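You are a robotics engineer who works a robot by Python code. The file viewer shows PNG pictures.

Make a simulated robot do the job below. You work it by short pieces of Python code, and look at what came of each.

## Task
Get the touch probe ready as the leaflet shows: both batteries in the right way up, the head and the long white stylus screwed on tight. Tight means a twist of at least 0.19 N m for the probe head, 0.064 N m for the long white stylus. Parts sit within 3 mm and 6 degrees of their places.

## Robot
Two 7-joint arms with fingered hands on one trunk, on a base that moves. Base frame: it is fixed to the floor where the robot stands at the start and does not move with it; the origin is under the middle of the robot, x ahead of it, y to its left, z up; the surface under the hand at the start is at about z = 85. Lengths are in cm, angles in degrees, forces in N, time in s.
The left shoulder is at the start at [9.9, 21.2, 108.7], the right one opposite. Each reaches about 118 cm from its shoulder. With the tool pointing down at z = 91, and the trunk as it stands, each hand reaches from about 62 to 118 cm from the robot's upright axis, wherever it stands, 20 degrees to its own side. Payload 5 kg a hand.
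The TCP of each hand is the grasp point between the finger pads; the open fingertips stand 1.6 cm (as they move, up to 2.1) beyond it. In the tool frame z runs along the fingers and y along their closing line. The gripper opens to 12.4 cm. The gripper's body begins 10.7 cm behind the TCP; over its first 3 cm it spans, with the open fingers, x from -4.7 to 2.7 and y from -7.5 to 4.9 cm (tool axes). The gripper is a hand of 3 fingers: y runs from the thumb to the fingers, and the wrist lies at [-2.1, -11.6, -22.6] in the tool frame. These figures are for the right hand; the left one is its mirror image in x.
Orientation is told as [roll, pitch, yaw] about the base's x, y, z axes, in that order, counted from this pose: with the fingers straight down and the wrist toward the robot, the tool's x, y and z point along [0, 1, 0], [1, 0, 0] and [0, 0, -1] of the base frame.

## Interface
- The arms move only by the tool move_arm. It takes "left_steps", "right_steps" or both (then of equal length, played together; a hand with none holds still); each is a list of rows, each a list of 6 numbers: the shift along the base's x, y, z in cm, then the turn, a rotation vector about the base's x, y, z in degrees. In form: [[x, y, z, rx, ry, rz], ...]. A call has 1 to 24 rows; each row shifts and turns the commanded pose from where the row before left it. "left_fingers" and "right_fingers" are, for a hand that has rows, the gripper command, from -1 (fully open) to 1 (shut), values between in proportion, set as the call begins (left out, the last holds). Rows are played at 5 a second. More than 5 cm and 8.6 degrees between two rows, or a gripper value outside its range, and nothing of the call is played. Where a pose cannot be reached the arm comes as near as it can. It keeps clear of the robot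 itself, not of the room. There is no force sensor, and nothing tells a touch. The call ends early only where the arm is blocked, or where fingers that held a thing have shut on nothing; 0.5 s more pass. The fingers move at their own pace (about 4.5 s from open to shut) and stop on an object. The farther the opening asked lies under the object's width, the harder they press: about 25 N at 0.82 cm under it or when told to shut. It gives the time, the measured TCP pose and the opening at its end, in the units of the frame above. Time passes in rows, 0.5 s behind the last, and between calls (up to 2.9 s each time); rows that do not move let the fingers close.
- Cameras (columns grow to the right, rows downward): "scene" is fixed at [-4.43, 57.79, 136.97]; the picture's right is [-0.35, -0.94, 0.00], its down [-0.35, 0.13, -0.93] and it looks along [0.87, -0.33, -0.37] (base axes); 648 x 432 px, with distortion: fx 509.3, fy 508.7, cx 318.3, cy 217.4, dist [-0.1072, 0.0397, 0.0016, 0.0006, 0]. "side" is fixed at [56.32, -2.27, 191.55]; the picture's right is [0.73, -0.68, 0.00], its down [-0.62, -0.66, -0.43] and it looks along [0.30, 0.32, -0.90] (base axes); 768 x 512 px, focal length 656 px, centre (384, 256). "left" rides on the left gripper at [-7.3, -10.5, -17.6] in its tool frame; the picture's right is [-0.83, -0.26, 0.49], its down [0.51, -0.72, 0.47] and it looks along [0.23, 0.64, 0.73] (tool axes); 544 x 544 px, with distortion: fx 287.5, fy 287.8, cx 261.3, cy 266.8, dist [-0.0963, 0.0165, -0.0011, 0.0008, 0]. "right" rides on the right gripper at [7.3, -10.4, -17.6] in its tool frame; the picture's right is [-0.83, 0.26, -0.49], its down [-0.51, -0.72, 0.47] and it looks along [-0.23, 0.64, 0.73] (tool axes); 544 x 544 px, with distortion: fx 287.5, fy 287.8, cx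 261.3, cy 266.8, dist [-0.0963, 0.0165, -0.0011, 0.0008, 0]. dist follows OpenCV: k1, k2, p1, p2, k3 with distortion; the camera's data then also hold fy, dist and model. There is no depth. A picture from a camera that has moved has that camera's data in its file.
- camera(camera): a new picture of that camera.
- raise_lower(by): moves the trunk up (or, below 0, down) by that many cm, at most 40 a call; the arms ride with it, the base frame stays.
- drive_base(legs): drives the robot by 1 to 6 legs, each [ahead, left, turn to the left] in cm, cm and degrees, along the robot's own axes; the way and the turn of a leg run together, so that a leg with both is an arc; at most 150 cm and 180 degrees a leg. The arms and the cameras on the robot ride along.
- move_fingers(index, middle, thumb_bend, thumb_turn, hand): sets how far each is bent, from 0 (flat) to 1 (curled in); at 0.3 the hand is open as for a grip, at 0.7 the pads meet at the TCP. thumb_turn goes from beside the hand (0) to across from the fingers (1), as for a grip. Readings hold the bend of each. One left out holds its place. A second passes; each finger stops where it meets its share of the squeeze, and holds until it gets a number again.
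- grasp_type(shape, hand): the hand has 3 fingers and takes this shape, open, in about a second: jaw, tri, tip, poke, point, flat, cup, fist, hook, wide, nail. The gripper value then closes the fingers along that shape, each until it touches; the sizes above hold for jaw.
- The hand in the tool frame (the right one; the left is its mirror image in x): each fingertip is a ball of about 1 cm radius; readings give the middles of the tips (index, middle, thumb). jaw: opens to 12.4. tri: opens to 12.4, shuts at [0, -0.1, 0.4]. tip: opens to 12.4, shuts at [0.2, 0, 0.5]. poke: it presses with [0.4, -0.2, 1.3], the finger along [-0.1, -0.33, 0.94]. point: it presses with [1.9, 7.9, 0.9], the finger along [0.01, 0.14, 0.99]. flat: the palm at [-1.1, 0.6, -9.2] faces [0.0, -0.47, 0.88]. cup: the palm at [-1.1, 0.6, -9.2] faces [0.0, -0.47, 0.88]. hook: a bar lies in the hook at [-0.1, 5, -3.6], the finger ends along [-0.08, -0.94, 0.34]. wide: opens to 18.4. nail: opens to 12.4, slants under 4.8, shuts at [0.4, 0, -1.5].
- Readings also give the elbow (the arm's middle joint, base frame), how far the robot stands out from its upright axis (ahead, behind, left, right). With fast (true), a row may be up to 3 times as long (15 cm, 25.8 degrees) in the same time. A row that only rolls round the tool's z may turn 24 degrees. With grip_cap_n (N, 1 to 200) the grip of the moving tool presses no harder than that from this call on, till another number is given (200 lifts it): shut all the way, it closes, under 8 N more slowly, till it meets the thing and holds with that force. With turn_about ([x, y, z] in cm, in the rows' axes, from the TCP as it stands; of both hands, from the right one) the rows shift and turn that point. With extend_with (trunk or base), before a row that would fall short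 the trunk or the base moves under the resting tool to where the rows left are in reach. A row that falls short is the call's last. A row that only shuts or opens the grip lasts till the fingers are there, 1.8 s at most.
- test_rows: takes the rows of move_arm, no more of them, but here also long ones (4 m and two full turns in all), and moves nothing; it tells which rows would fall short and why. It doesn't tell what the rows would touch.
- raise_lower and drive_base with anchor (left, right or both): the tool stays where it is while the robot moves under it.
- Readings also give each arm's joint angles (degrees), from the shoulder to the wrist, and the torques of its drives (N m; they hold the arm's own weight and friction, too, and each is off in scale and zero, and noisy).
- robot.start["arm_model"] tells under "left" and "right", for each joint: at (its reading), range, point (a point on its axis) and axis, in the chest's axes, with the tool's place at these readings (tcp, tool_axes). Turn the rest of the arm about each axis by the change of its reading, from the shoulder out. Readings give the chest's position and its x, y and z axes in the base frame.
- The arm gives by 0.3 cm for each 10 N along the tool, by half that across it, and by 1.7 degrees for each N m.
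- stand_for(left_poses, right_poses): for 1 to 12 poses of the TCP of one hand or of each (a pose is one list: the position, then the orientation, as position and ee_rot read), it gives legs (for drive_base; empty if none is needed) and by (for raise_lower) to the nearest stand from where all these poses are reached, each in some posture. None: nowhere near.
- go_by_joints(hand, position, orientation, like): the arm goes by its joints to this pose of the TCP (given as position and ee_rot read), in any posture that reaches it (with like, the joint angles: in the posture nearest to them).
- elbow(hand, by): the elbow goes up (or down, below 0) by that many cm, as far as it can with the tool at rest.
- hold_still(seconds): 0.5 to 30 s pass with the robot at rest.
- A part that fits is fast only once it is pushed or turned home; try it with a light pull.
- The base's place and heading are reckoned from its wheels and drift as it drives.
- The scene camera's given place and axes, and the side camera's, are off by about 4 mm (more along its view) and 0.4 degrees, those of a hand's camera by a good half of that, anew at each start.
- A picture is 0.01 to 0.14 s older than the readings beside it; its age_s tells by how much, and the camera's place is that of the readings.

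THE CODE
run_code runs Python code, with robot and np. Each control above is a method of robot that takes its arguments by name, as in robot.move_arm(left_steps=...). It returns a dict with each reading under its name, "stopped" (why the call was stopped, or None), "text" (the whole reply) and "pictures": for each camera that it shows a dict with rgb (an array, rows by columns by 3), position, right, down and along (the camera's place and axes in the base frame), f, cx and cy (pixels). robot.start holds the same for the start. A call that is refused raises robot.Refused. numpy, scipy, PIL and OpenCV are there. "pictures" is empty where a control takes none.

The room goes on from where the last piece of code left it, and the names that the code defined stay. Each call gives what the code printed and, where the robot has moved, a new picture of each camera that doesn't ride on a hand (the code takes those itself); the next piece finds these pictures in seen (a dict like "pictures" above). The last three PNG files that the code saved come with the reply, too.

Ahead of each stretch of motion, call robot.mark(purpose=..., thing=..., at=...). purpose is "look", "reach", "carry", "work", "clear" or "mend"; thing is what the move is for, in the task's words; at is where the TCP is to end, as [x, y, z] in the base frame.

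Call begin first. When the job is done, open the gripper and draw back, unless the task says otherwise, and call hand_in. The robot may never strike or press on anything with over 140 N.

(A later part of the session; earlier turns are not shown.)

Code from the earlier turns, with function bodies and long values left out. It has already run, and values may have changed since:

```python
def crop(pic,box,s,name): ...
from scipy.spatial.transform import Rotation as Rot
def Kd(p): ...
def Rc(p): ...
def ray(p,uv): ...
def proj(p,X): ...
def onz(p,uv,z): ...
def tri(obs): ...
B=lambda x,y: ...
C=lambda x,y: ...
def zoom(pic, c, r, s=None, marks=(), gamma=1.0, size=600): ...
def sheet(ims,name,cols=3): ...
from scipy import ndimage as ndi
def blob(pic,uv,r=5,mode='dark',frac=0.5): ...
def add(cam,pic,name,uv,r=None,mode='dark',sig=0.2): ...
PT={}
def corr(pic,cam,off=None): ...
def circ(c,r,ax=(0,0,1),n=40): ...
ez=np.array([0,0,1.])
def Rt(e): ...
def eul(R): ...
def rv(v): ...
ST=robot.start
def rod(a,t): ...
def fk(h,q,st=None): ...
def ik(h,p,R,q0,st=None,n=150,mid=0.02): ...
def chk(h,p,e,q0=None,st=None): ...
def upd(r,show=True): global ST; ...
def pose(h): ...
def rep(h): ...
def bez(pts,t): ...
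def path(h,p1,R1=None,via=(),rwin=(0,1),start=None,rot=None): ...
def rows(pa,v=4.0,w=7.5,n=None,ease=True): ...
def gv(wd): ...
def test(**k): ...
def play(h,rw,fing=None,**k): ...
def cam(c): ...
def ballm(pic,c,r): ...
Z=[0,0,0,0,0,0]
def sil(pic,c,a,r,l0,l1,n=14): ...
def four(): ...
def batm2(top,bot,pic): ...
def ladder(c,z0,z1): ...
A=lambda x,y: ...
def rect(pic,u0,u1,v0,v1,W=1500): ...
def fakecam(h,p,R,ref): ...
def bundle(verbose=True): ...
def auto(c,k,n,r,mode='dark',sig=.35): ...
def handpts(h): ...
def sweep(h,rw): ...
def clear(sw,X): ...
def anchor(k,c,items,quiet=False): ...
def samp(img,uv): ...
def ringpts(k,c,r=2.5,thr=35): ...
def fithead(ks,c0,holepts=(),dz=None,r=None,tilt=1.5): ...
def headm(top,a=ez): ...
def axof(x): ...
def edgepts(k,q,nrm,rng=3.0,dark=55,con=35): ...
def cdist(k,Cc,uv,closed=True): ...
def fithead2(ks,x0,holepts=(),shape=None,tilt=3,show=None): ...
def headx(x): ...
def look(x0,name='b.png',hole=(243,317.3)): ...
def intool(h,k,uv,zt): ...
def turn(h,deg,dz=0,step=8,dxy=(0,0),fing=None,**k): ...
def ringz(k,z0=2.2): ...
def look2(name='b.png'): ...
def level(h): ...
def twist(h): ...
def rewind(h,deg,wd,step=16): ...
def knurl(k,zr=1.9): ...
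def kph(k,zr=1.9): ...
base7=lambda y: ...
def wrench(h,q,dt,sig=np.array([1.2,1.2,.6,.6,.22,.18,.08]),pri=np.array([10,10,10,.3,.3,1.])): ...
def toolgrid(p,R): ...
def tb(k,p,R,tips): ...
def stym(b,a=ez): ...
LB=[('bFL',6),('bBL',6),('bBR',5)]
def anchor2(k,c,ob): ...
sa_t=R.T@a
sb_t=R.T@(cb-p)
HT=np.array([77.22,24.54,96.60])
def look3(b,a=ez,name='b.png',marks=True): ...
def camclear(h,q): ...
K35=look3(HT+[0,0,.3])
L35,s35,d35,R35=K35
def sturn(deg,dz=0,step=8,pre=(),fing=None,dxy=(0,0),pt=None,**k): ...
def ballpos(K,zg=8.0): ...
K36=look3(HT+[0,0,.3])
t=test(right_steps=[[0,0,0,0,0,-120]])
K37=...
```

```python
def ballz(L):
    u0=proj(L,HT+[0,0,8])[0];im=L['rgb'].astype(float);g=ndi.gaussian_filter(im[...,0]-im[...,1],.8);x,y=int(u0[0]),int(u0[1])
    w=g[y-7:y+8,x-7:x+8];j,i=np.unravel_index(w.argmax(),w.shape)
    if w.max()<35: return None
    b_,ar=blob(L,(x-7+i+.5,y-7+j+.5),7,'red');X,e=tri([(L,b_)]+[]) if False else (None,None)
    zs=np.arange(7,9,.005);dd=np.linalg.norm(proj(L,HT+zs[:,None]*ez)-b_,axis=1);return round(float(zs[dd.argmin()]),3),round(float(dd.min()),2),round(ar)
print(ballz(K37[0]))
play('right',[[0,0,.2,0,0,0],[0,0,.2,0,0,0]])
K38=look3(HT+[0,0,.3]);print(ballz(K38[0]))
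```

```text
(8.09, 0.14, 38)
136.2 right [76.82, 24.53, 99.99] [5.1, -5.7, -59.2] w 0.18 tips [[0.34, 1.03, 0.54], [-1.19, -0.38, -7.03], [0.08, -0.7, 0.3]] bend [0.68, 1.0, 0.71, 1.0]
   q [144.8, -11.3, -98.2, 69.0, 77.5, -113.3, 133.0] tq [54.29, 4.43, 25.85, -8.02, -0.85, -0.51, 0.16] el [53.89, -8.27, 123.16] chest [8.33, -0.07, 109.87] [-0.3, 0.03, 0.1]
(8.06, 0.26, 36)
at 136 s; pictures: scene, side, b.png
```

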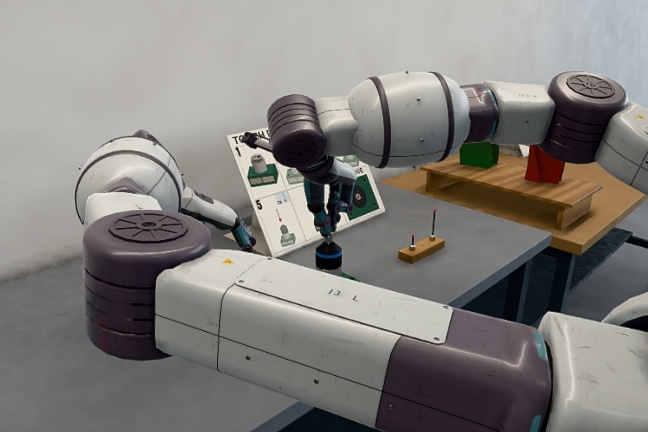

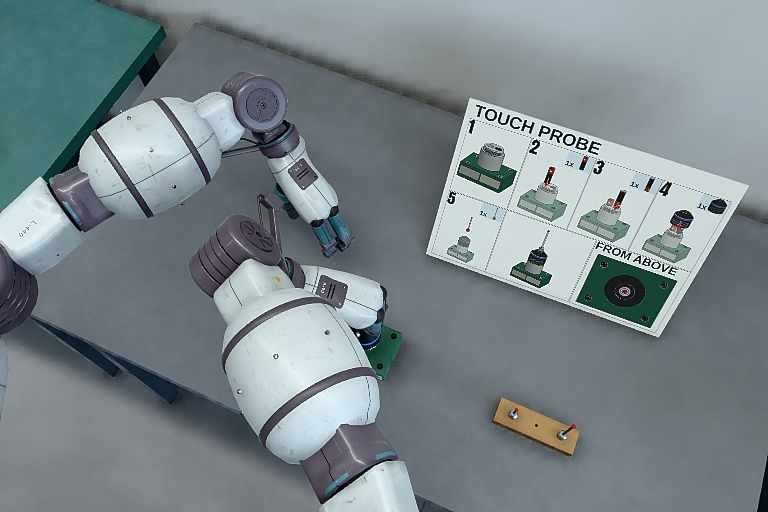

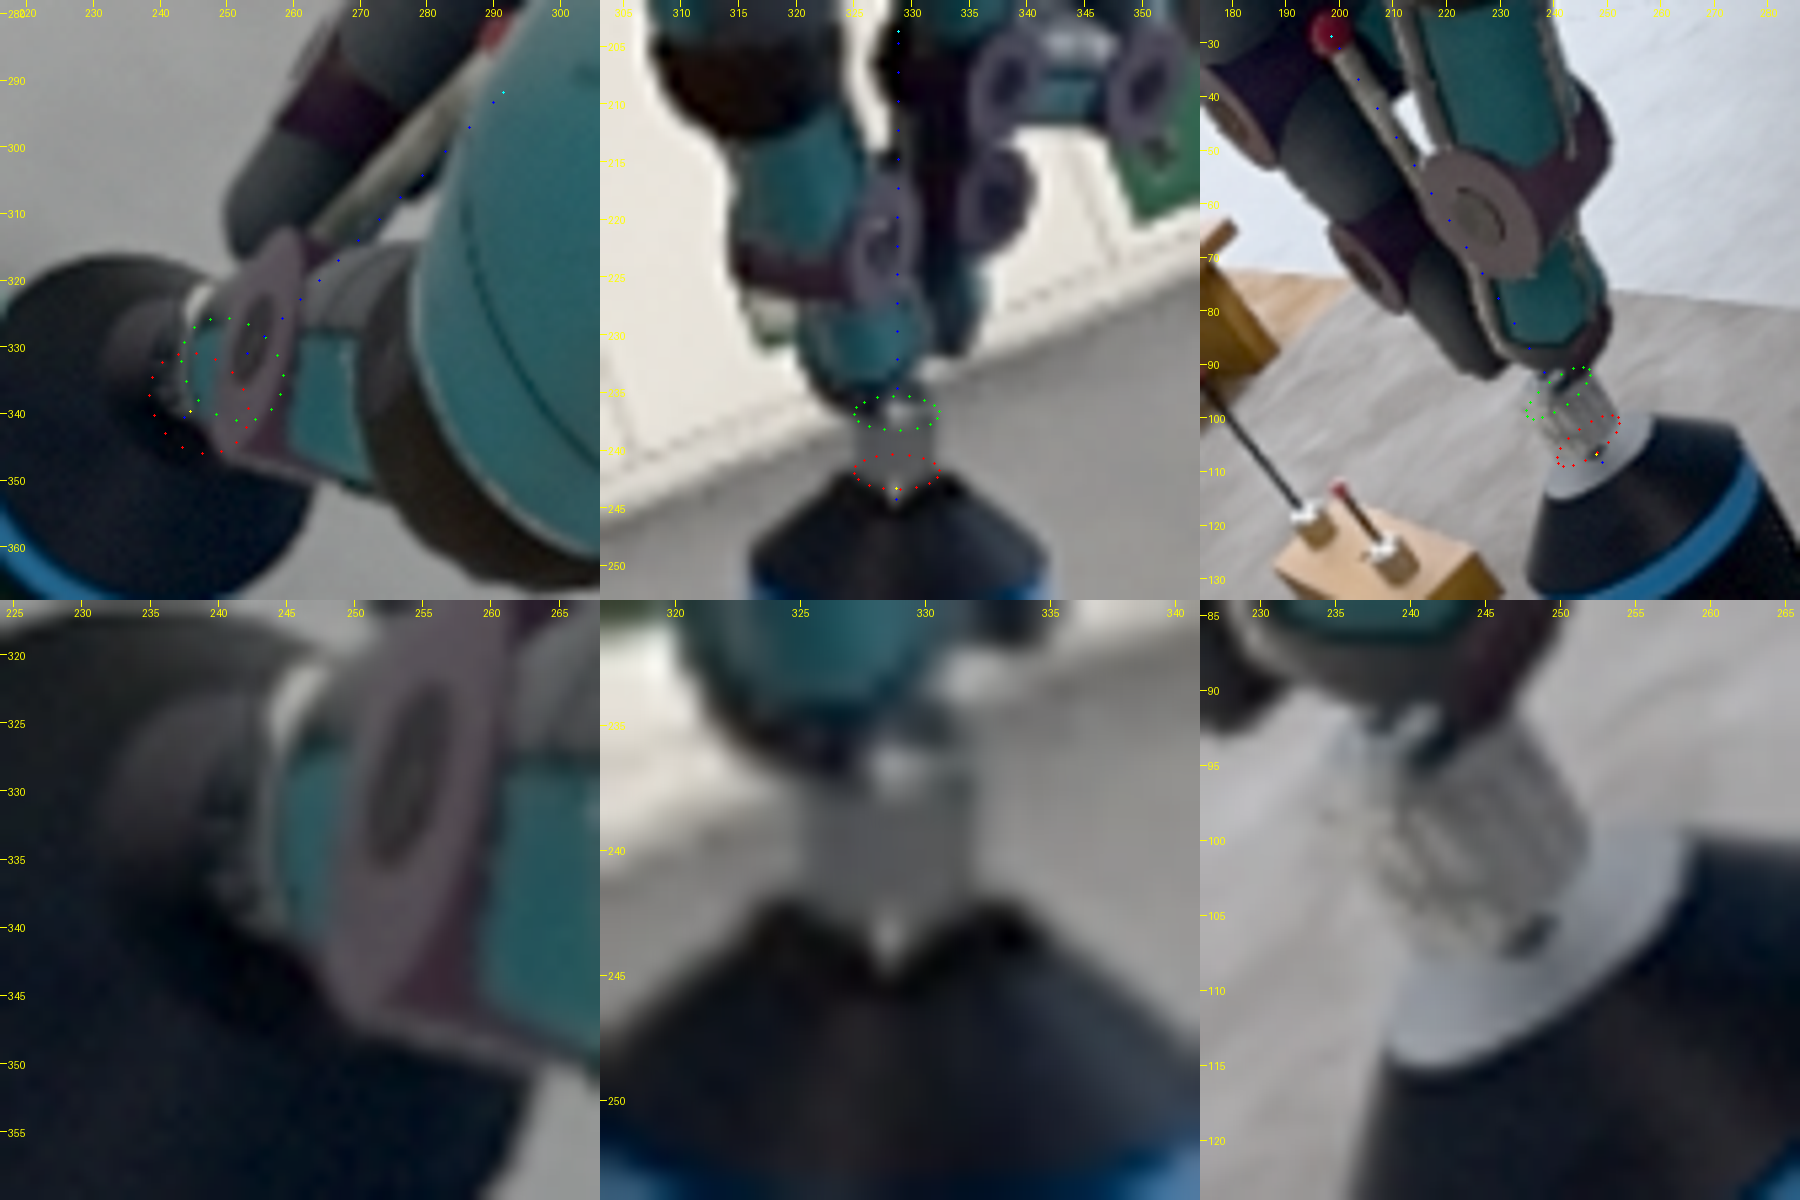

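```python
SP=dict(e=np.array([5.3,-5.7,-59.2]),g=np.array([.2,.22,.43]),A=np.array([0,0,3.3]))
def spose(s): R=Rt(s['e']);return s['A']-R@s['g'],R
def srows(s0,s1,fr,fr2=None):
    out=[];p0,Ra=spose(s0)
    for i,f in enumerate(fr):
        f2=f if fr2 is None else fr2[i]
        s={k:s0[k]+(s1[k]-s0[k])*f2 for k in s0};s['e'][2]=s0['e'][2]+(s1['e'][2]-s0['e'][2])*f
        p1,Rb=spose(s);out.append(np.r_[p1-p0,Rot.from_matrix(Rb@Ra.T).as_rotvec(degrees=True)].round(4).tolist());p0,Ra=p1,Rb
    return out
def prof(deg,step,ease=True):
    n=max(1,int(np.ceil(abs(deg)/step+(1 if ease else 0))));k=np.ones(n)
    if ease and n>2:k[0]=.5;k[-1]=.5
    return np.cumsum(k)/k.sum()
S1=dict(e=np.array([5.3,0,100.]),g=np.array([.13,.05,.45]),A=np.array([0,0,1.35]))
rw=srows(SP,S1,prof(159,14))
for end in(-70,-80,-90,-100):
    t=test(right_steps=rw+[[0,0,0,0,0,(end-100)/4]]*4)
```

```text
every row is in reach
right fingertips at the last pose, as now bent (base frame): [[77.9, 23.6, 97.8], [75.4, 24.2, 105.3], [77.1, 25.3, 98.0]]
every row is in reach
right fingertips at the last pose, as now bent (base frame): [[77.7, 23.5, 97.8], [75.3, 24.5, 105.3], [77.2, 25.4, 98.0]]
every row is in reach
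right fingertips at the last pose, as now bent (base frame): [[77.6, 23.5, 97.8], [75.4, 24.8, 105.3], [77.3, 25.4, 98.0]]
every row is in reach
right fingertips at the last pose, as now bent (base frame): [[77.4, 23.4, 97.8], [75.4, 25.2, 105.3], [77.5, 25.3, 98.0]]
at 136 s; pictures: scene, side
```

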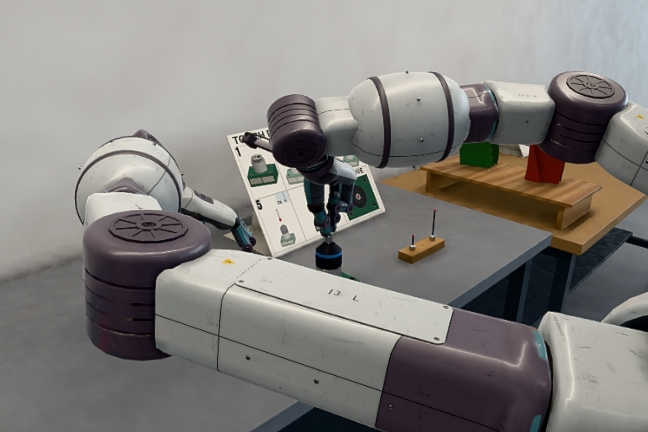

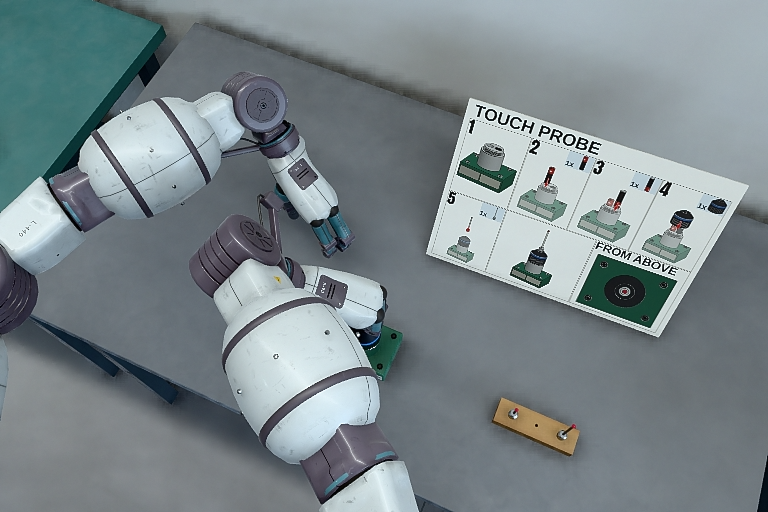

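```python
robot.mark(purpose='work',thing='long white stylus',at=[77.3,24.5,98.2])
fr=prof(159,8.2);fr2=np.clip((fr-.2)/.7,0,1)
play('right',[Z]+srows(SP,S1,fr,fr2),gv(3.0));SP=S1
K39=look3(HT+[0,0,.37]);print(ballz(K39[0]));ballpos(K39)
p,R=pose('right');print([p+R@np.array(t)-HT for t in ST['right_fingertips']],camclear('right',ST['right_joint angles']))
```

```text
142.2 right [77.14, 24.55, 98.34] [5.3, -0.2, 100.2] w 2.67 tips [[0.13, 2.5, 0.56], [-1.18, -0.38, -5.68], [-0.03, -2.5, 0.37]] bend [0.59, 0.93, 0.62, 1.0]
   q [127.8, 3.8, -75.7, 62.7, 112.6, -78.2, -39.6] tq [58.67, -0.23, 25.08, -2.37, 1.21, 0.58, 0.03] el [58.08, -20.81, 110.62] chest [8.29, 0.02, 109.65] [-0.3, 0.03, 0.1]
None
[array([-0.7 ,  2.44,  1.2 ]), array([ 1.66, -0.08,  7.29]), array([ 0.36, -2.45,  1.36])] (-6.5, 8.6)
at 142 s; pictures: scene, side, b.png
```

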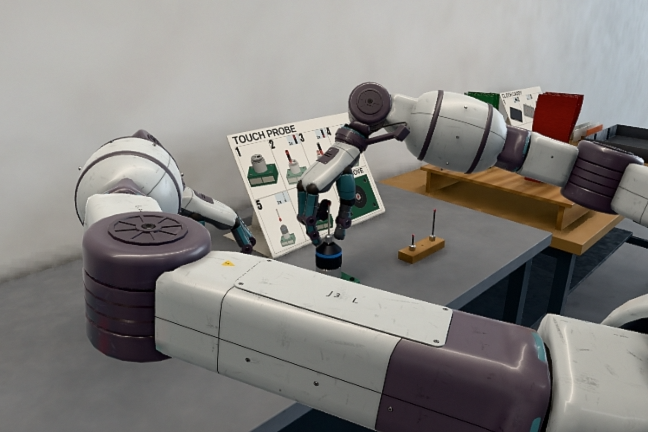

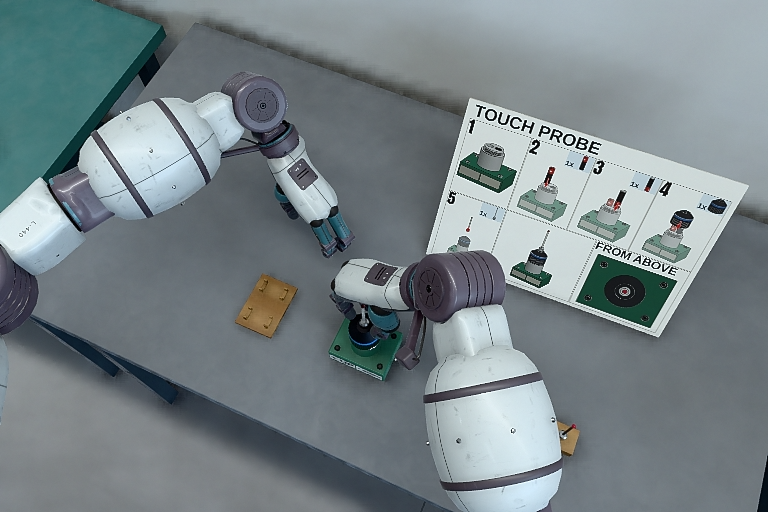

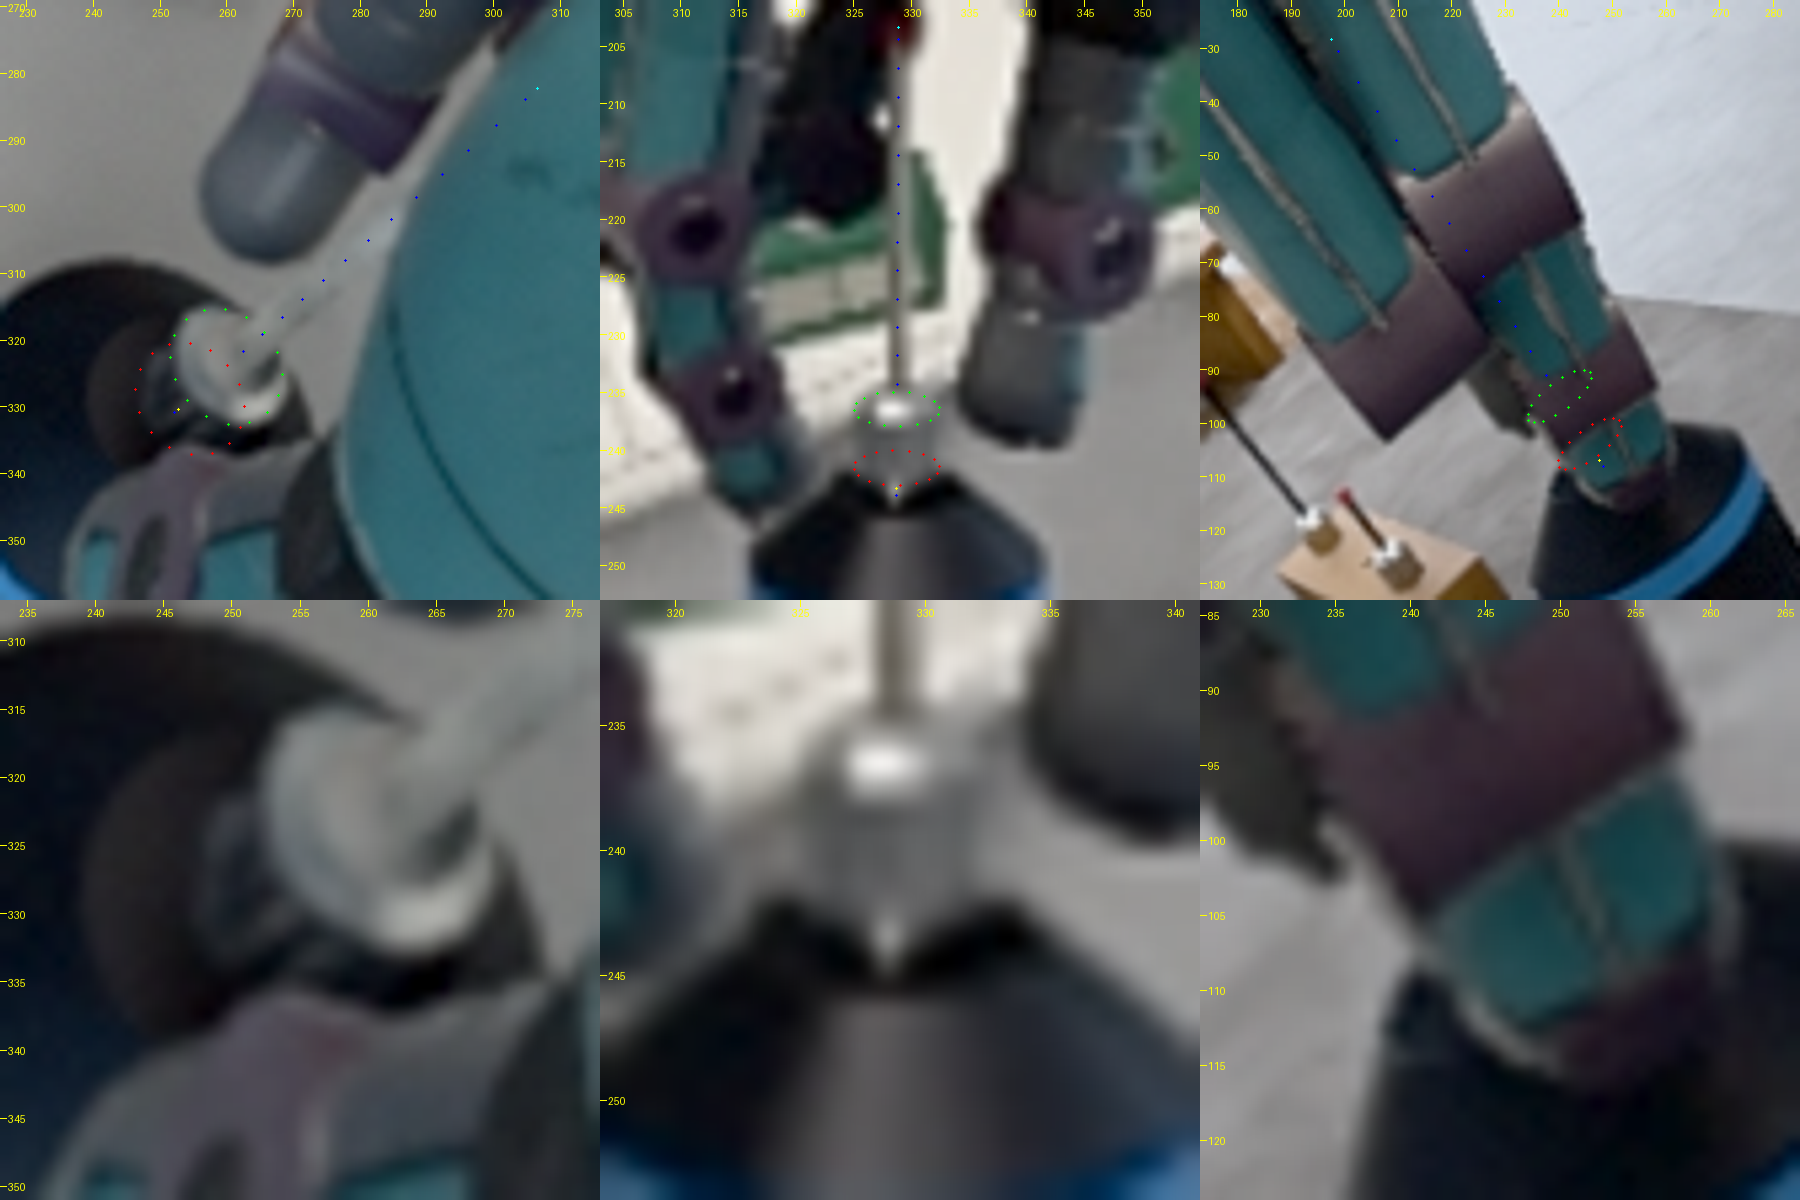

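```python
L39,s39,d39,R39=K39
ti,e=tri([(s39,(316.3,241)),(L39,(251.6,106.5)),(R39,(266.3,298.3))]);print('index',ti-HT,e)
tt,e=tri([(s39,(339.3,234.6)),(R39,(251.5,353.5))]);print('thumb',tt-HT,e)
m=(ti+tt)/2;print('axis from mid (tool axes)',R.T@(np.r_[HT[:2],m[2]]-m))
print('collar top by own cam',[intool('right',R39,(261.5,323.2),z) for z in(0,.15,.3)])
```

```text
index [-0.47  2.67  1.01] [0.1, 0.08, 0.04]
thumb [ 0.51 -2.36  1.24] [0.03, 0.03]
axis from mid (tool axes) [ 0.05 -0.15  0.  ]
collar top by own cam [array([ 0.02, -0.12,  0.  ]), array([-0.04, -0.03,  0.15]), array([-0.1 ,  0.06,  0.3 ])]
at 142 s; pictures: none, as the robot has not moved
```

```python
def stroke(to,dz=0,fing=None,step=8.45,dg=(0,0,0),lead=True,**k):
    global SP
    S={k_:v.copy() for k_,v in SP.items()};S['e'][2]=to;S['A'][2]+=dz;S['g']+=dg
    deg=to-SP['e'][2];n=int(np.ceil(abs(deg)/step));fr=np.arange(1,n+1)/n
    r=play('right',([Z] if lead and fing is not None else [])+srows(SP,S,fr),fing,**k);SP=S
    assert not r.get('stopped');return r
S={k_:v.copy() for k_,v in SP.items()};S['A'][2]+=.1
play('right',srows(SP,S,[1])+[Z],1,grip_cap_n=12);SP=S
Rg=cam('right')
stroke(-92,dz=-.04)
K40=look3(HT+[0,0,.33]);print(ballz(K40[0]));ballpos(K40)
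sheet([zoom(k,(262,322),36,gamma=.6) for k in(Rg,K40[3])],'a.png',2)
```

```text
143.0 right [77.24, 24.47, 98.61] [5.5, -0.1, 100.1] w 0.45 tips [[0.32, 1.39, 0.67], [-1.18, -0.38, -5.68], [-0.03, -1.65, 0.52]] bend [0.65, 0.93, 0.68, 1.0]
   q [127.9, 3.7, -75.7, 62.4, 112.6, -78.3, -39.6] tq [58.41, -1.36, 25.29, -2.71, 1.25, 0.65, 0.09] el [57.92, -20.92, 110.7] chest [8.29, 0.02, 109.65] [-0.3, 0.03, 0.1]
148.0 right [76.82, 24.52, 98.42] [5.3, -0.2, -92.0] w 0.59 tips [[0.32, 1.39, 0.67], [-1.19, -0.31, -7.22], [0.01, -1.42, 0.43]] bend [0.65, 1.0, 0.68, 1.0]
   q [147.5, -19.4, -109.7, 50.3, 102.6, -115.7, 154.4] tq [52.92, 7.63, 18.62, -8.56, -0.12, -0.08, 0.0] el [51.24, -2.14, 123.42] chest [8.26, 0.06, 109.8] [-0.3, 0.03, 0.1]
None
at 148 s; pictures: scene, side, b.png, a.png
```

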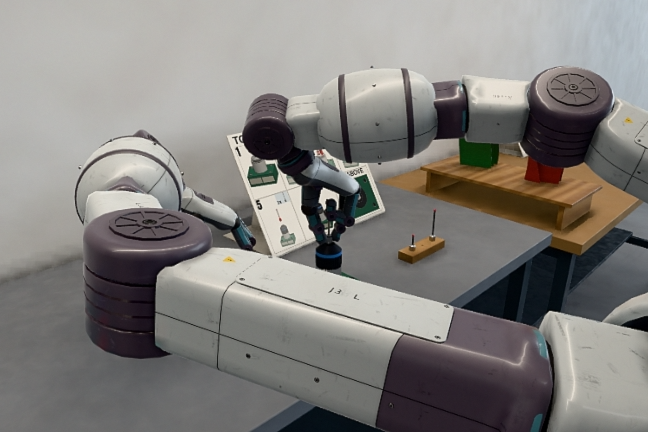

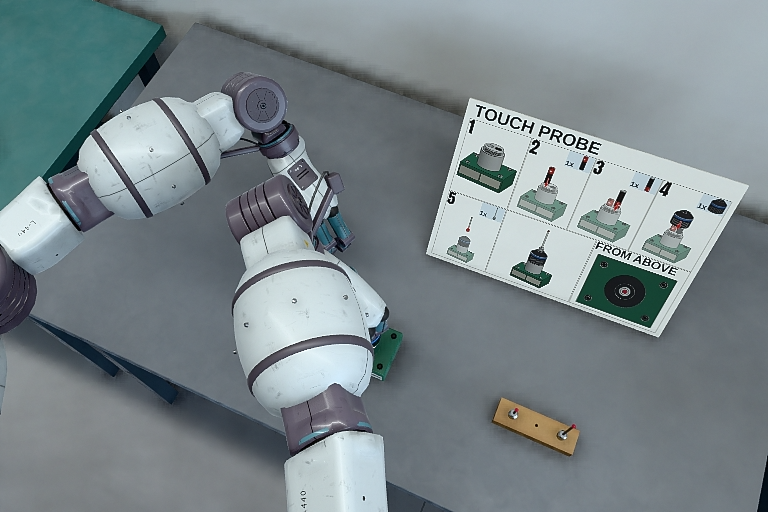

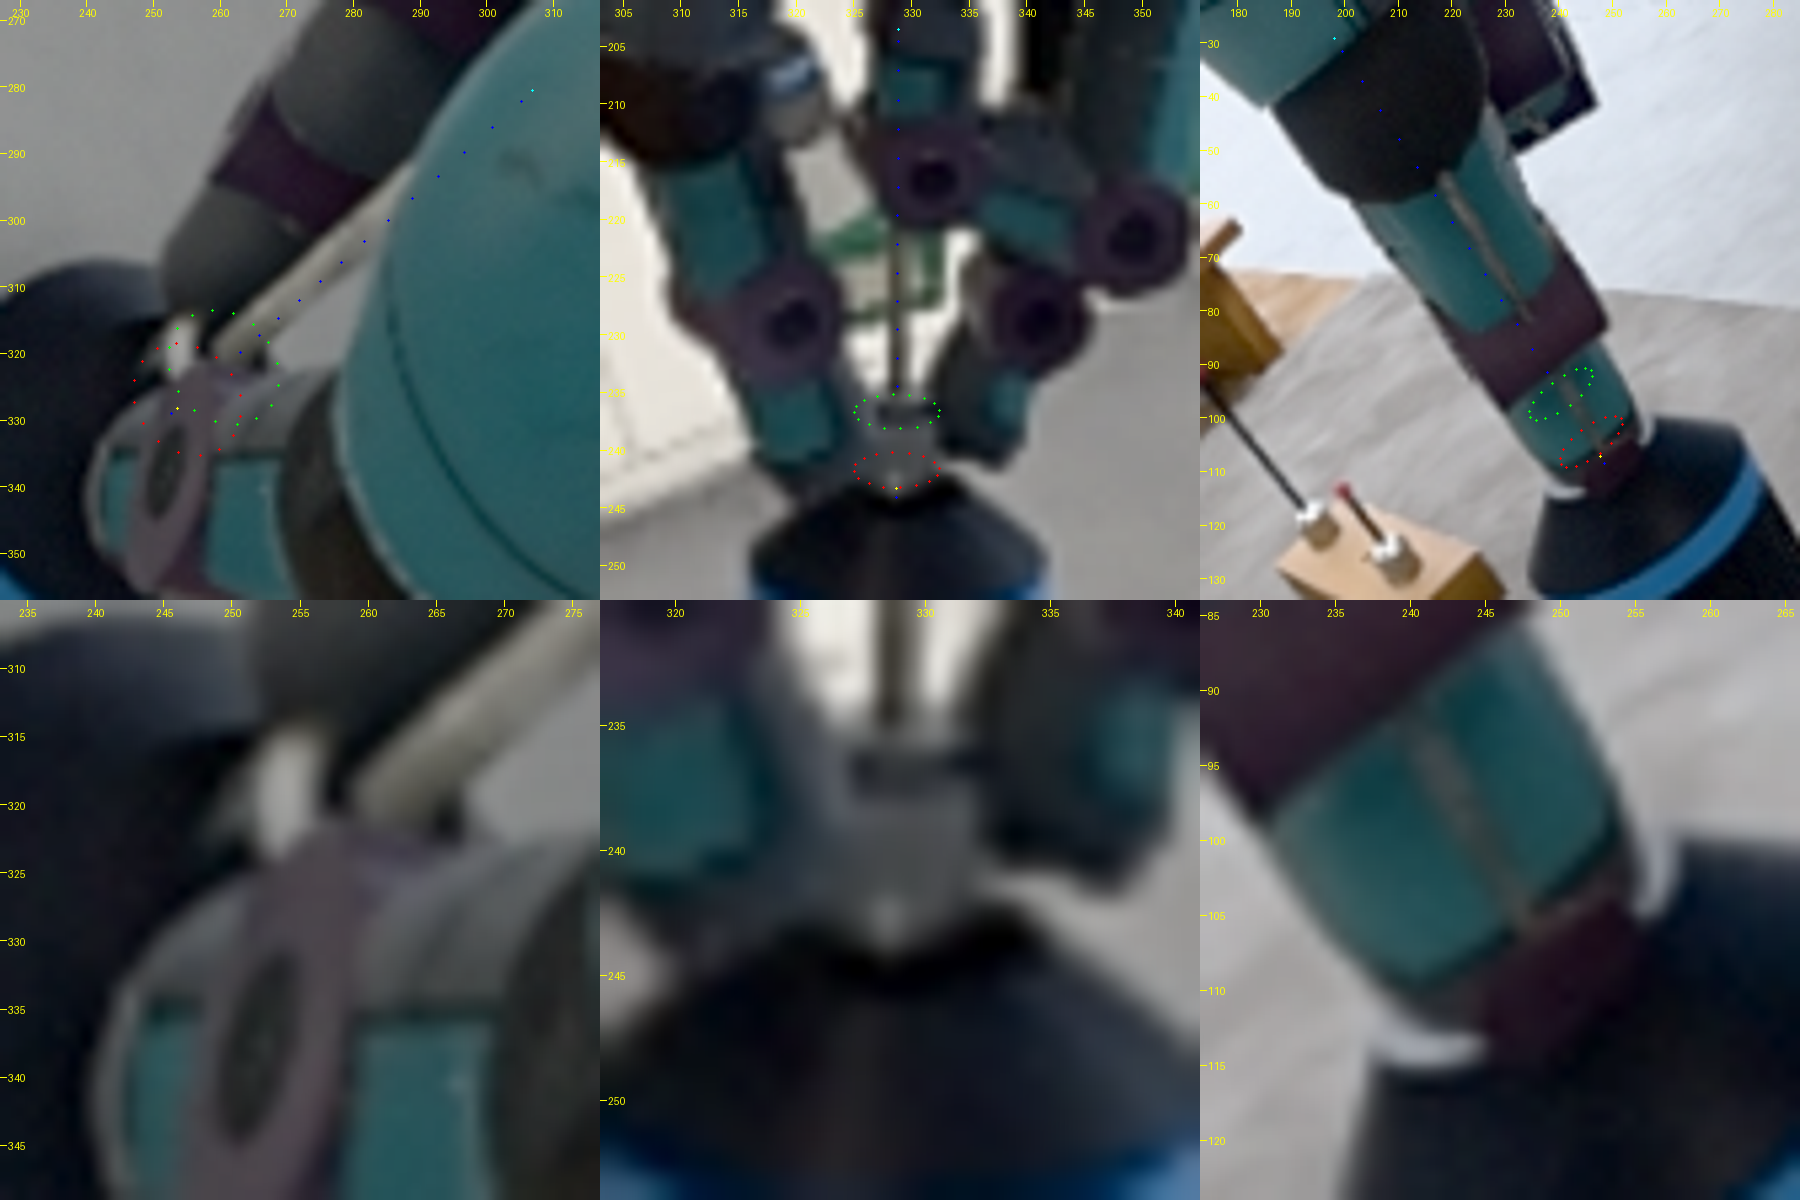

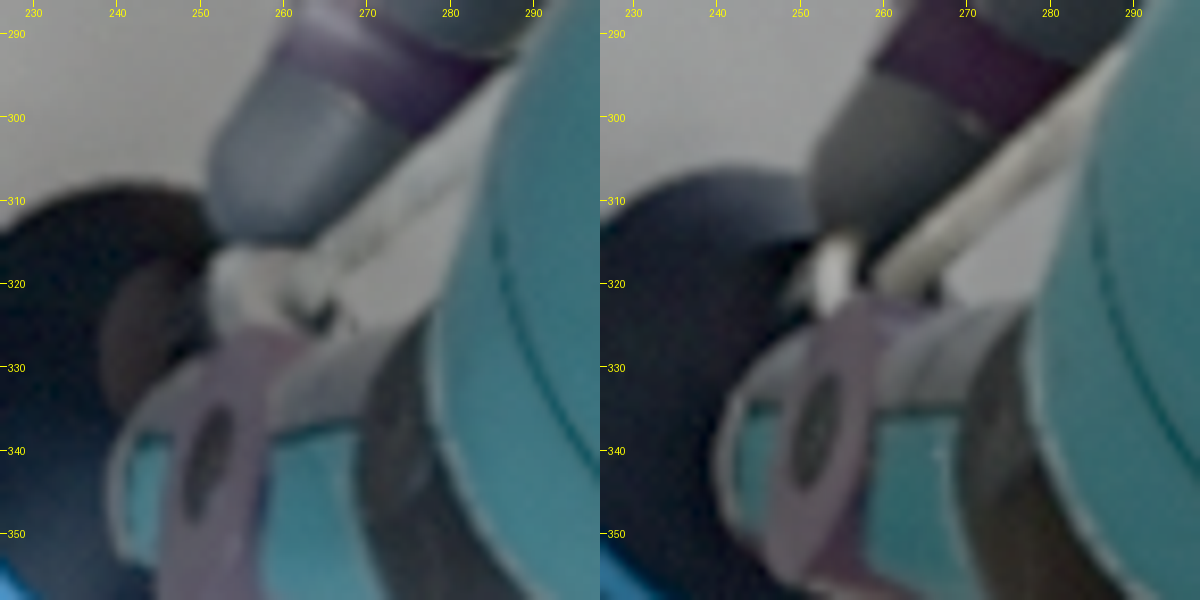

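```python
TOT=184+192;LOG=[]
def meas():
    zs=[]
    for i in range(3):
        L=anchor(cam('left'),'left',LB,True);b=ballz(L);rz=ringz(L,1.85)
        if b: zs.append((b[0],b[0]-rz[0]))
    z=np.mean(zs,0) if zs else None;t=np.array(ST['right_fingertips']);LOG.append((TOT,z));print('  >> total',TOT,'ball z, over ring',None if z is None else z.round(3).tolist(),'twist %.2f'%(t[0,0]-t[2,0]));return L
print('ref',[(ballz(K[0])[0],round(ballz(K[0])[0]-ringz(K[0],1.85)[0],3)) for K in(K37,K38)])
stroke(100,dz=-.15,fing=gv(2.9))
stroke(-1,dz=-.02,fing=1,grip_cap_n=12);TOT+=101;La=meas();Ra=cam('right')
stroke(-92,dz=-.02);TOT+=91;Rb=cam('right')
sheet([zoom(La,(225,70),56,gamma=.7)]+[zoom(k,(262,322),36,gamma=.6) for k in(Ra,Rb)],'a.png',3)
```

```text
ref [(8.09, np.float64(6.177)), (8.06, np.float64(6.159))]
154.3 right [77.34, 24.58, 98.13] [5.1, -0.1, 100.2] w 2.99 tips [[0.09, 2.52, 0.53], [-1.26, -0.41, -5.65], [0.12, -2.56, 0.37]] bend [0.59, 0.93, 0.61, 1.0]
   q [127.2, 3.7, -74.8, 62.8, 111.4, -78.7, -39.5] tq [58.86, -0.63, 25.49, -1.76, 1.22, 0.72, 0.12] el [57.87, -20.87, 110.18] chest [8.35, 0.07, 109.66] [-0.3, 0.03, 0.1]
158.4 right [77.05, 24.43, 98.24] [5.6, -0.2, -1.1] w 1.02 tips [[0.41, 1.37, 0.51], [-1.34, -0.29, -7.1], [-0.08, -1.35, 0.31]] bend [0.66, 1.0, 0.67, 1.0]
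   q [142.8, 6.4, -95.6, 90.0, 69.5, -78.7, 90.2] tq [52.93, 0.08, 29.33, -5.58, 0.03, 0.6, 0.08] el [55.94, -22.85, 121.94] chest [8.15, -0.05, 109.87] [-0.3, 0.03, 0.1]
  >> total 477 ball z, over ring [8.05, 6.137] twist 0.49
161.1 right [76.92, 24.44, 98.16] [5.5, 0.1, -92.2] w 1.03 tips [[0.28, 1.39, 0.45], [-1.34, -0.29, -7.1], [0.09, -1.45, 0.36]] bend [0.66, 1.0, 0.67, 1.0]
   q [147.4, -19.1, -109.7, 51.0, 102.7, -115.2, 155.3] tq [52.51, 6.33, 18.64, -9.16, 0.17, -1.29, -0.14] el [51.31, -2.03, 123.9] chest [8.16, -0.06, 109.83] [-0.3, 0.03, 0.1]
at 161 s; pictures: scene, side, a.png
```

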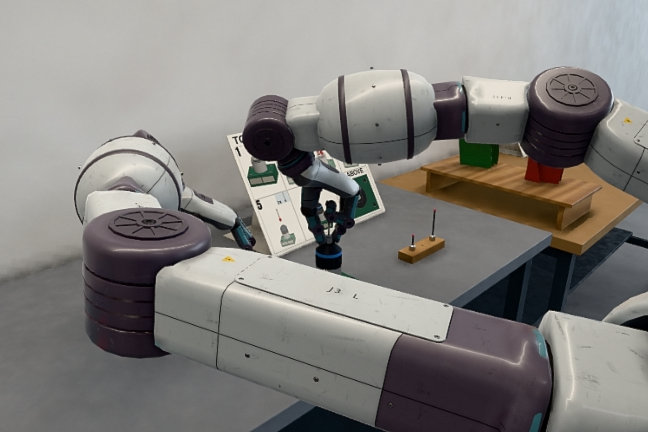

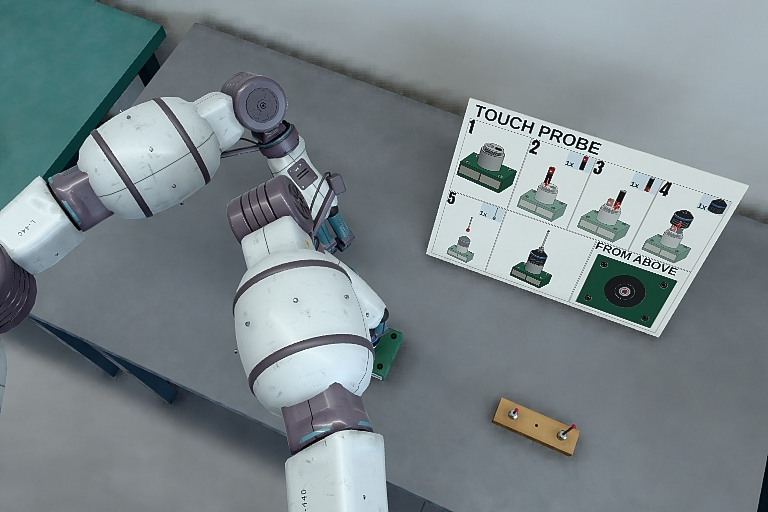

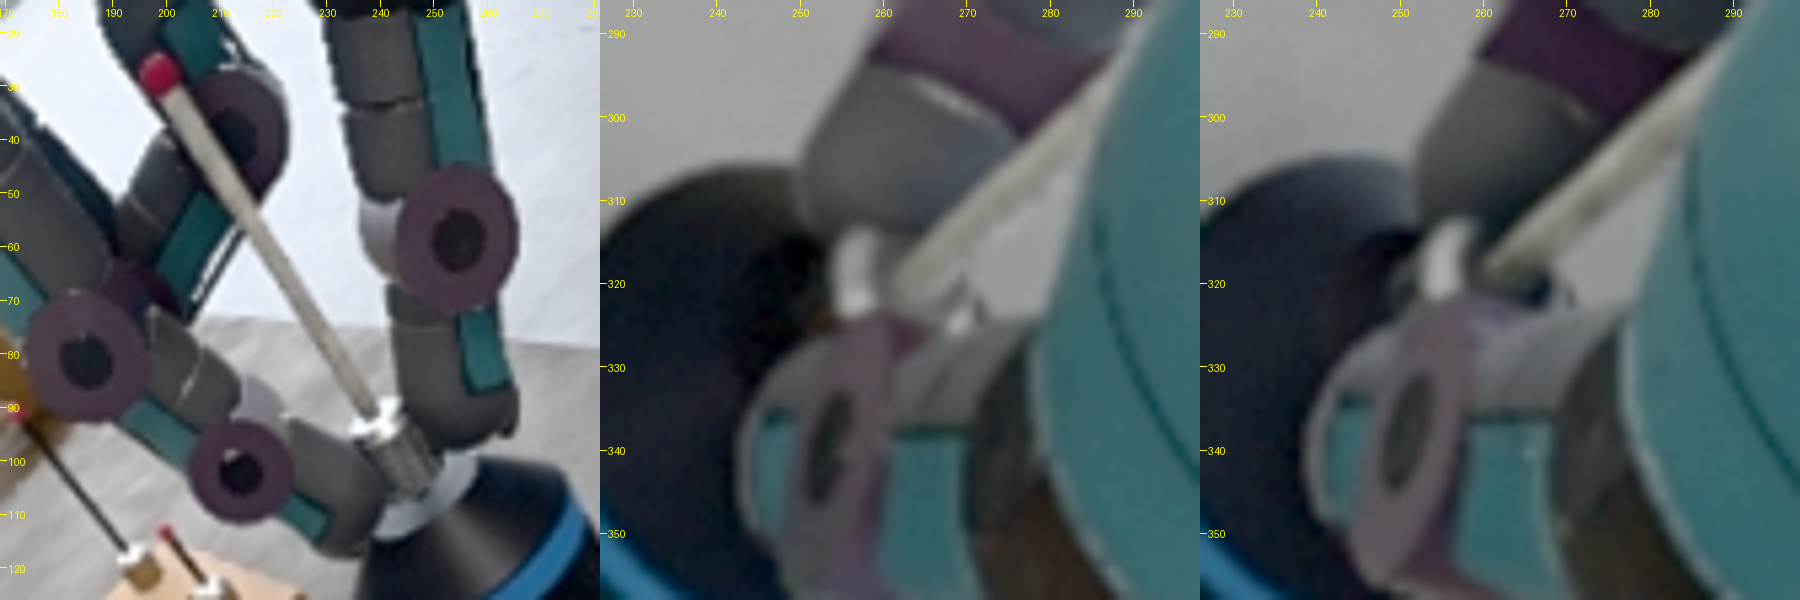

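```python
PICS=[(La,Ra,Rb)]
def cycle(cap=12,dz=0):
    global TOT
    stroke(100,dz=dz,fing=gv(2.9))
    stroke(-1,dz=-.02,fing=1,grip_cap_n=cap);TOT+=101;La=meas();Ra=cam('right')
    stroke(-90,dz=-.02);TOT+=89;Rb=cam('right');PICS.append((La,Ra,Rb))
def show(n=3):
    sheet([zoom(P_[0],(243,102),22,gamma=.7,size=480) for P_ in PICS[-n:]]+[zoom(P_[1],(262,322),36,gamma=.6,size=480) for P_ in PICS[-n:]]+[zoom(P_[2],(262,322),36,gamma=.6,size=480) for P_ in PICS[-n:]],'a.png',len(PICS[-n:]))
cycle(dz=.04);show()
```

```text
167.4 right [76.97, 24.72, 98.17] [5.0, -0.1, 100.5] w 3.15 tips [[0.22, 2.52, 0.51], [-1.2, -0.51, -5.63], [0.03, -2.49, 0.31]] bend [0.6, 0.93, 0.6, 1.0]
   q [127.3, 4.1, -75.2, 63.4, 111.9, -78.1, -39.6] tq [59.35, -1.22, 25.96, -2.44, 1.09, 0.53, 0.1] el [57.85, -21.18, 110.15] chest [8.34, -0.01, 109.7] [-0.3, 0.03, 0.1]
171.9 right [76.97, 24.51, 98.15] [5.6, -0.2, -1.2] w 0.81 tips [[0.29, 1.29, 0.52], [-1.19, -0.27, -7.09], [-0.11, -1.49, 0.26]] bend [0.66, 1.0, 0.67, 1.0]
   q [143.0, 6.2, -95.9, 89.8, 69.6, -78.6, 90.2] tq [52.28, 3.59, 27.35, -6.57, -0.43, -0.47, -0.12] el [56.01, -22.95, 122.41] chest [8.36, -0.13, 109.87] [-0.3, 0.03, 0.1]
  >> total 669 ball z, over ring [8.025, 6.105] twist 0.40
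174.5 right [76.97, 24.51, 98.16] [5.5, 0.1, -90.1] w 0.79 tips [[0.26, 1.49, 0.56], [-1.19, -0.27, -7.09], [0.08, -1.56, 0.3]] bend [0.66, 1.0, 0.67, 1.0]
   q [146.8, -18.5, -108.0, 51.9, 100.1, -115.5, 153.9] tq [53.41, 4.6, 20.79, -8.14, 0.62, -1.71, -0.29] el [51.88, -2.84, 122.87] chest [8.26, -0.03, 109.83] [-0.3, 0.03, 0.1]
at 174 s; pictures: scene, side, a.png
```

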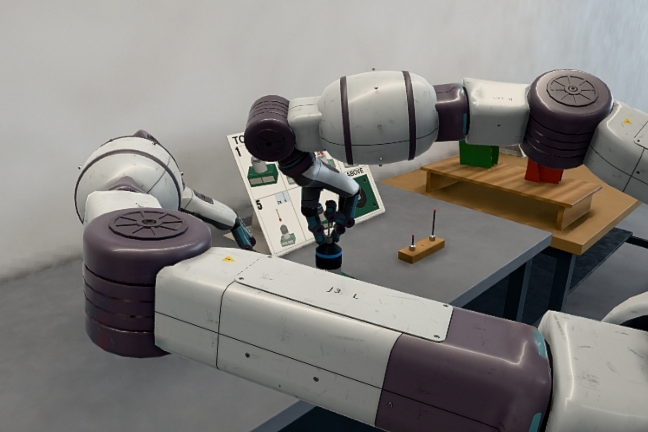

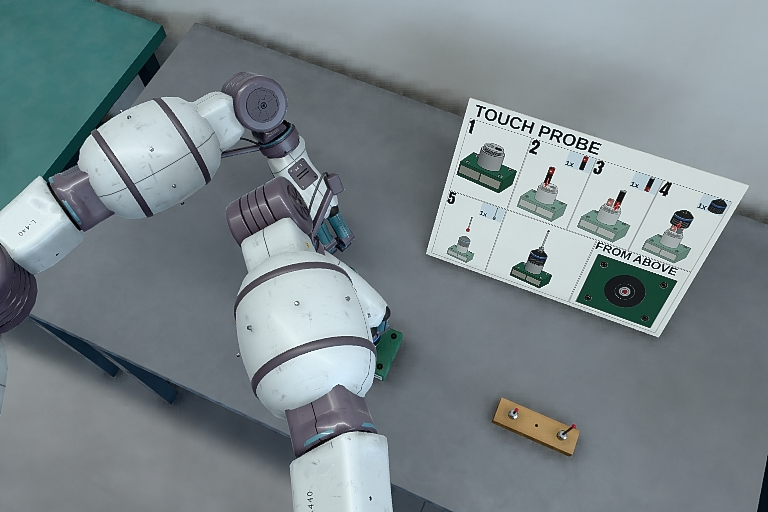

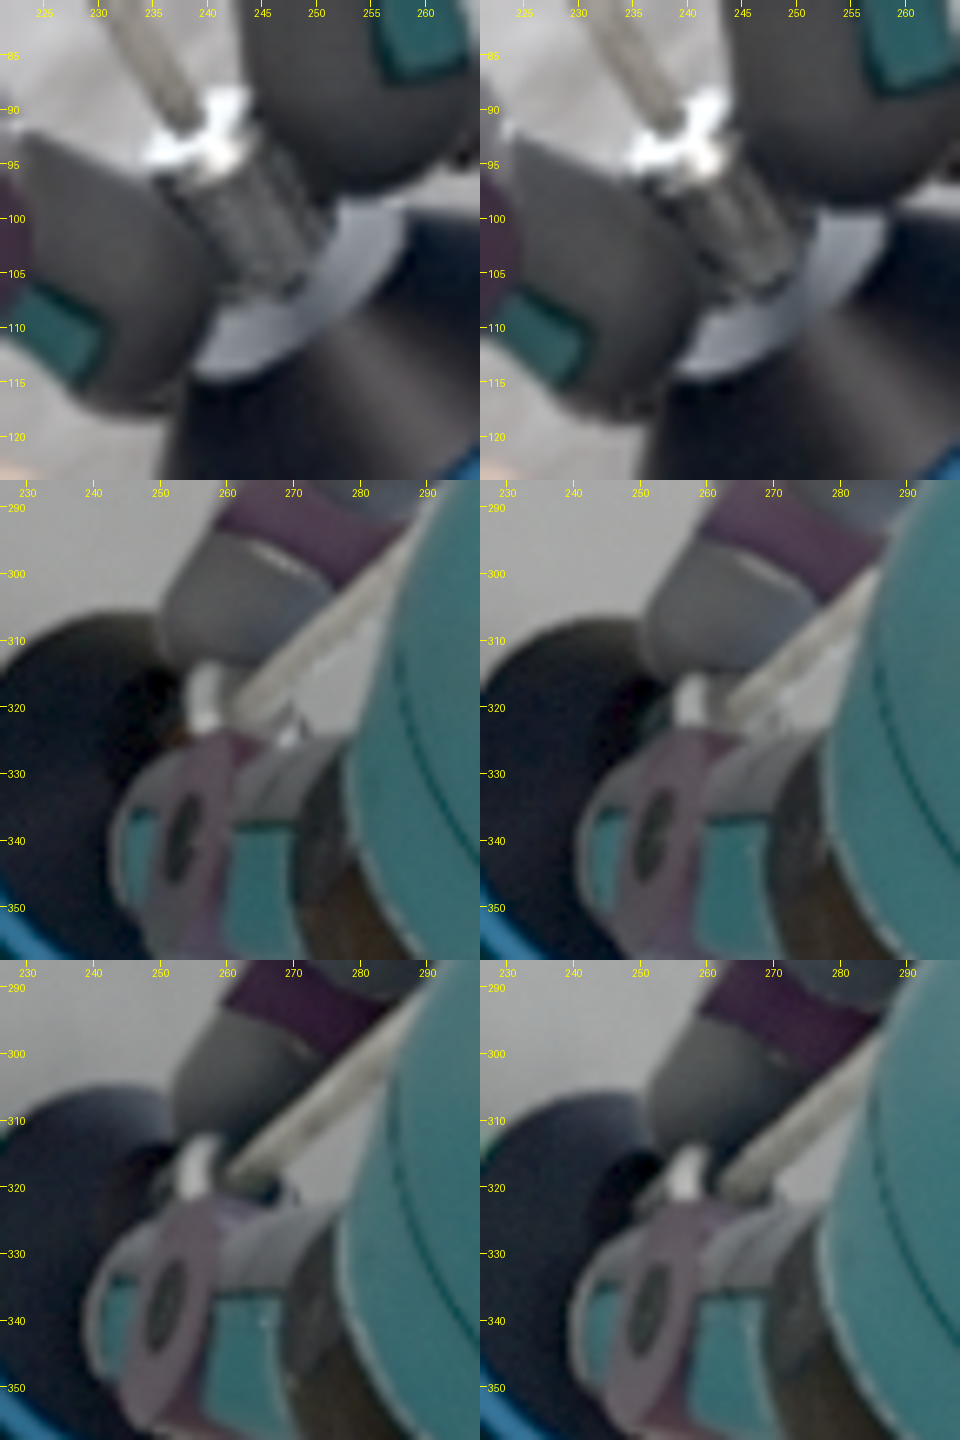

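```python
def plain(cap=10,dz=0.02):
    global TOT
    stroke(100,dz=dz,fing=gv(2.9))
    stroke(-88,dz=-.037,fing=1,grip_cap_n=cap);TOT+=188
plain();plain();cycle(10,.02);show()
```

```text
180.7 right [77.21, 24.53, 98.18] [5.3, -0.1, 100.3] w 3.18 tips [[0.17, 2.53, 0.45], [-1.29, -0.45, -5.75], [0.0, -2.5, 0.35]] bend [0.59, 0.93, 0.61, 1.0]
   q [127.5, 3.9, -75.8, 62.9, 112.3, -78.0, -39.7] tq [59.09, -0.75, 25.5, -2.31, 1.15, 0.57, 0.15] el [57.81, -20.67, 110.71] chest [8.38, 0.08, 109.76] [-0.3, 0.03, 0.1]
187.3 right [76.98, 24.54, 98.27] [5.3, 0.2, -87.9] w 0.9 tips [[0.27, 1.38, 0.47], [-1.41, -0.37, -7.12], [0.0, -1.47, 0.28]] bend [0.66, 1.0, 0.67, 1.0]
   q [146.6, -17.6, -106.8, 53.6, 98.3, -115.2, 152.7] tq [52.54, 5.46, 19.99, -8.26, 0.24, -0.61, -0.19] el [51.79, -3.35, 123.18] chest [8.25, -0.06, 109.84] [-0.3, 0.03, 0.1]
193.6 right [77.21, 24.55, 98.08] [5.1, -0.1, 100.1] w 3.13 tips [[0.06, 2.51, 0.44], [-1.23, -0.45, -5.66], [0.01, -2.51, 0.3]] bend [0.59, 0.93, 0.6, 1.0]
   q [127.1, 4.1, -75.2, 63.4, 111.4, -78.0, -39.2] tq [58.47, -0.9, 25.6, -2.08, 1.16, 0.82, 0.1] el [57.94, -21.32, 110.22] chest [8.25, -0.05, 109.85] [-0.3, 0.03, 0.1]
200.2 right [77.1, 24.52, 98.18] [5.3, -0.2, -88.0] w 1.05 tips [[0.3, 1.4, 0.44], [-1.26, -0.33, -7.15], [0.05, -1.48, 0.34]] bend [0.66, 1.0, 0.66, 1.0]
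   q [146.6, -17.9, -107.1, 53.2, 98.5, -115.4, 152.6] tq [53.5, 5.35, 21.02, -7.66, 0.4, -1.53, -0.18] el [52.13, -3.21, 123.47] chest [8.29, 0.04, 109.77] [-0.3, 0.03, 0.1]
206.5 right [77.19, 24.64, 98.06] [5.1, -0.3, 100.2] w 2.9 tips [[0.18, 2.4, 0.52], [-1.15, -0.42, -5.69], [0.04, -2.57, 0.23]] bend [0.59, 0.93, 0.6, 1.0]
   q [126.5, 3.9, -74.7, 63.0, 111.1, -78.4, -39.5] tq [59.35, -0.65, 26.05, -1.59, 1.16, 0.87, 0.26] el [58.03, -20.99, 110.08] chest [8.25, 0.03, 110.07] [-0.3, 0.03, 0.1]
210.4 right [77.09, 24.38, 98.03] [5.7, -0.3, -1.0] w 0.69 tips [[0.24, 1.37, 0.59], [-1.16, -0.24, -7.15], [0.1, -1.5, 0.27]] bend [0.65, 1.0, 0.66, 1.0]
   q [143.5, 6.4, -96.6, 90.1, 69.9, -77.8, 90.5] tq [51.72, 2.09, 26.92, -6.22, 0.17, -0.45, -0.23] el [55.71, -22.89, 122.46] chest [8.37, -0.04, 109.91] [-0.3, 0.03, 0.1]
  >> total 1235 ball z, over ring [7.893, 5.972] twist 0.14
213.0 right [77.1, 24.36, 98.05] [5.4, 0.0, -90.2] w 0.8 tips [[0.24, 1.37, 0.59], [-1.16, -0.24, -7.15], [0.11, -1.6, 0.41]] bend [0.66, 1.0, 0.66, 1.0]
   q [146.6, -18.4, -107.9, 52.0, 100.0, -115.6, 154.0] tq [53.89, 6.45, 20.75, -7.88, 0.29, -0.56, -0.11] el [51.89, -2.82, 123.07] chest [8.34, -0.08, 109.93] [-0.3, 0.03, 0.1]
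at 213 s; pictures: scene, side, a.png
```

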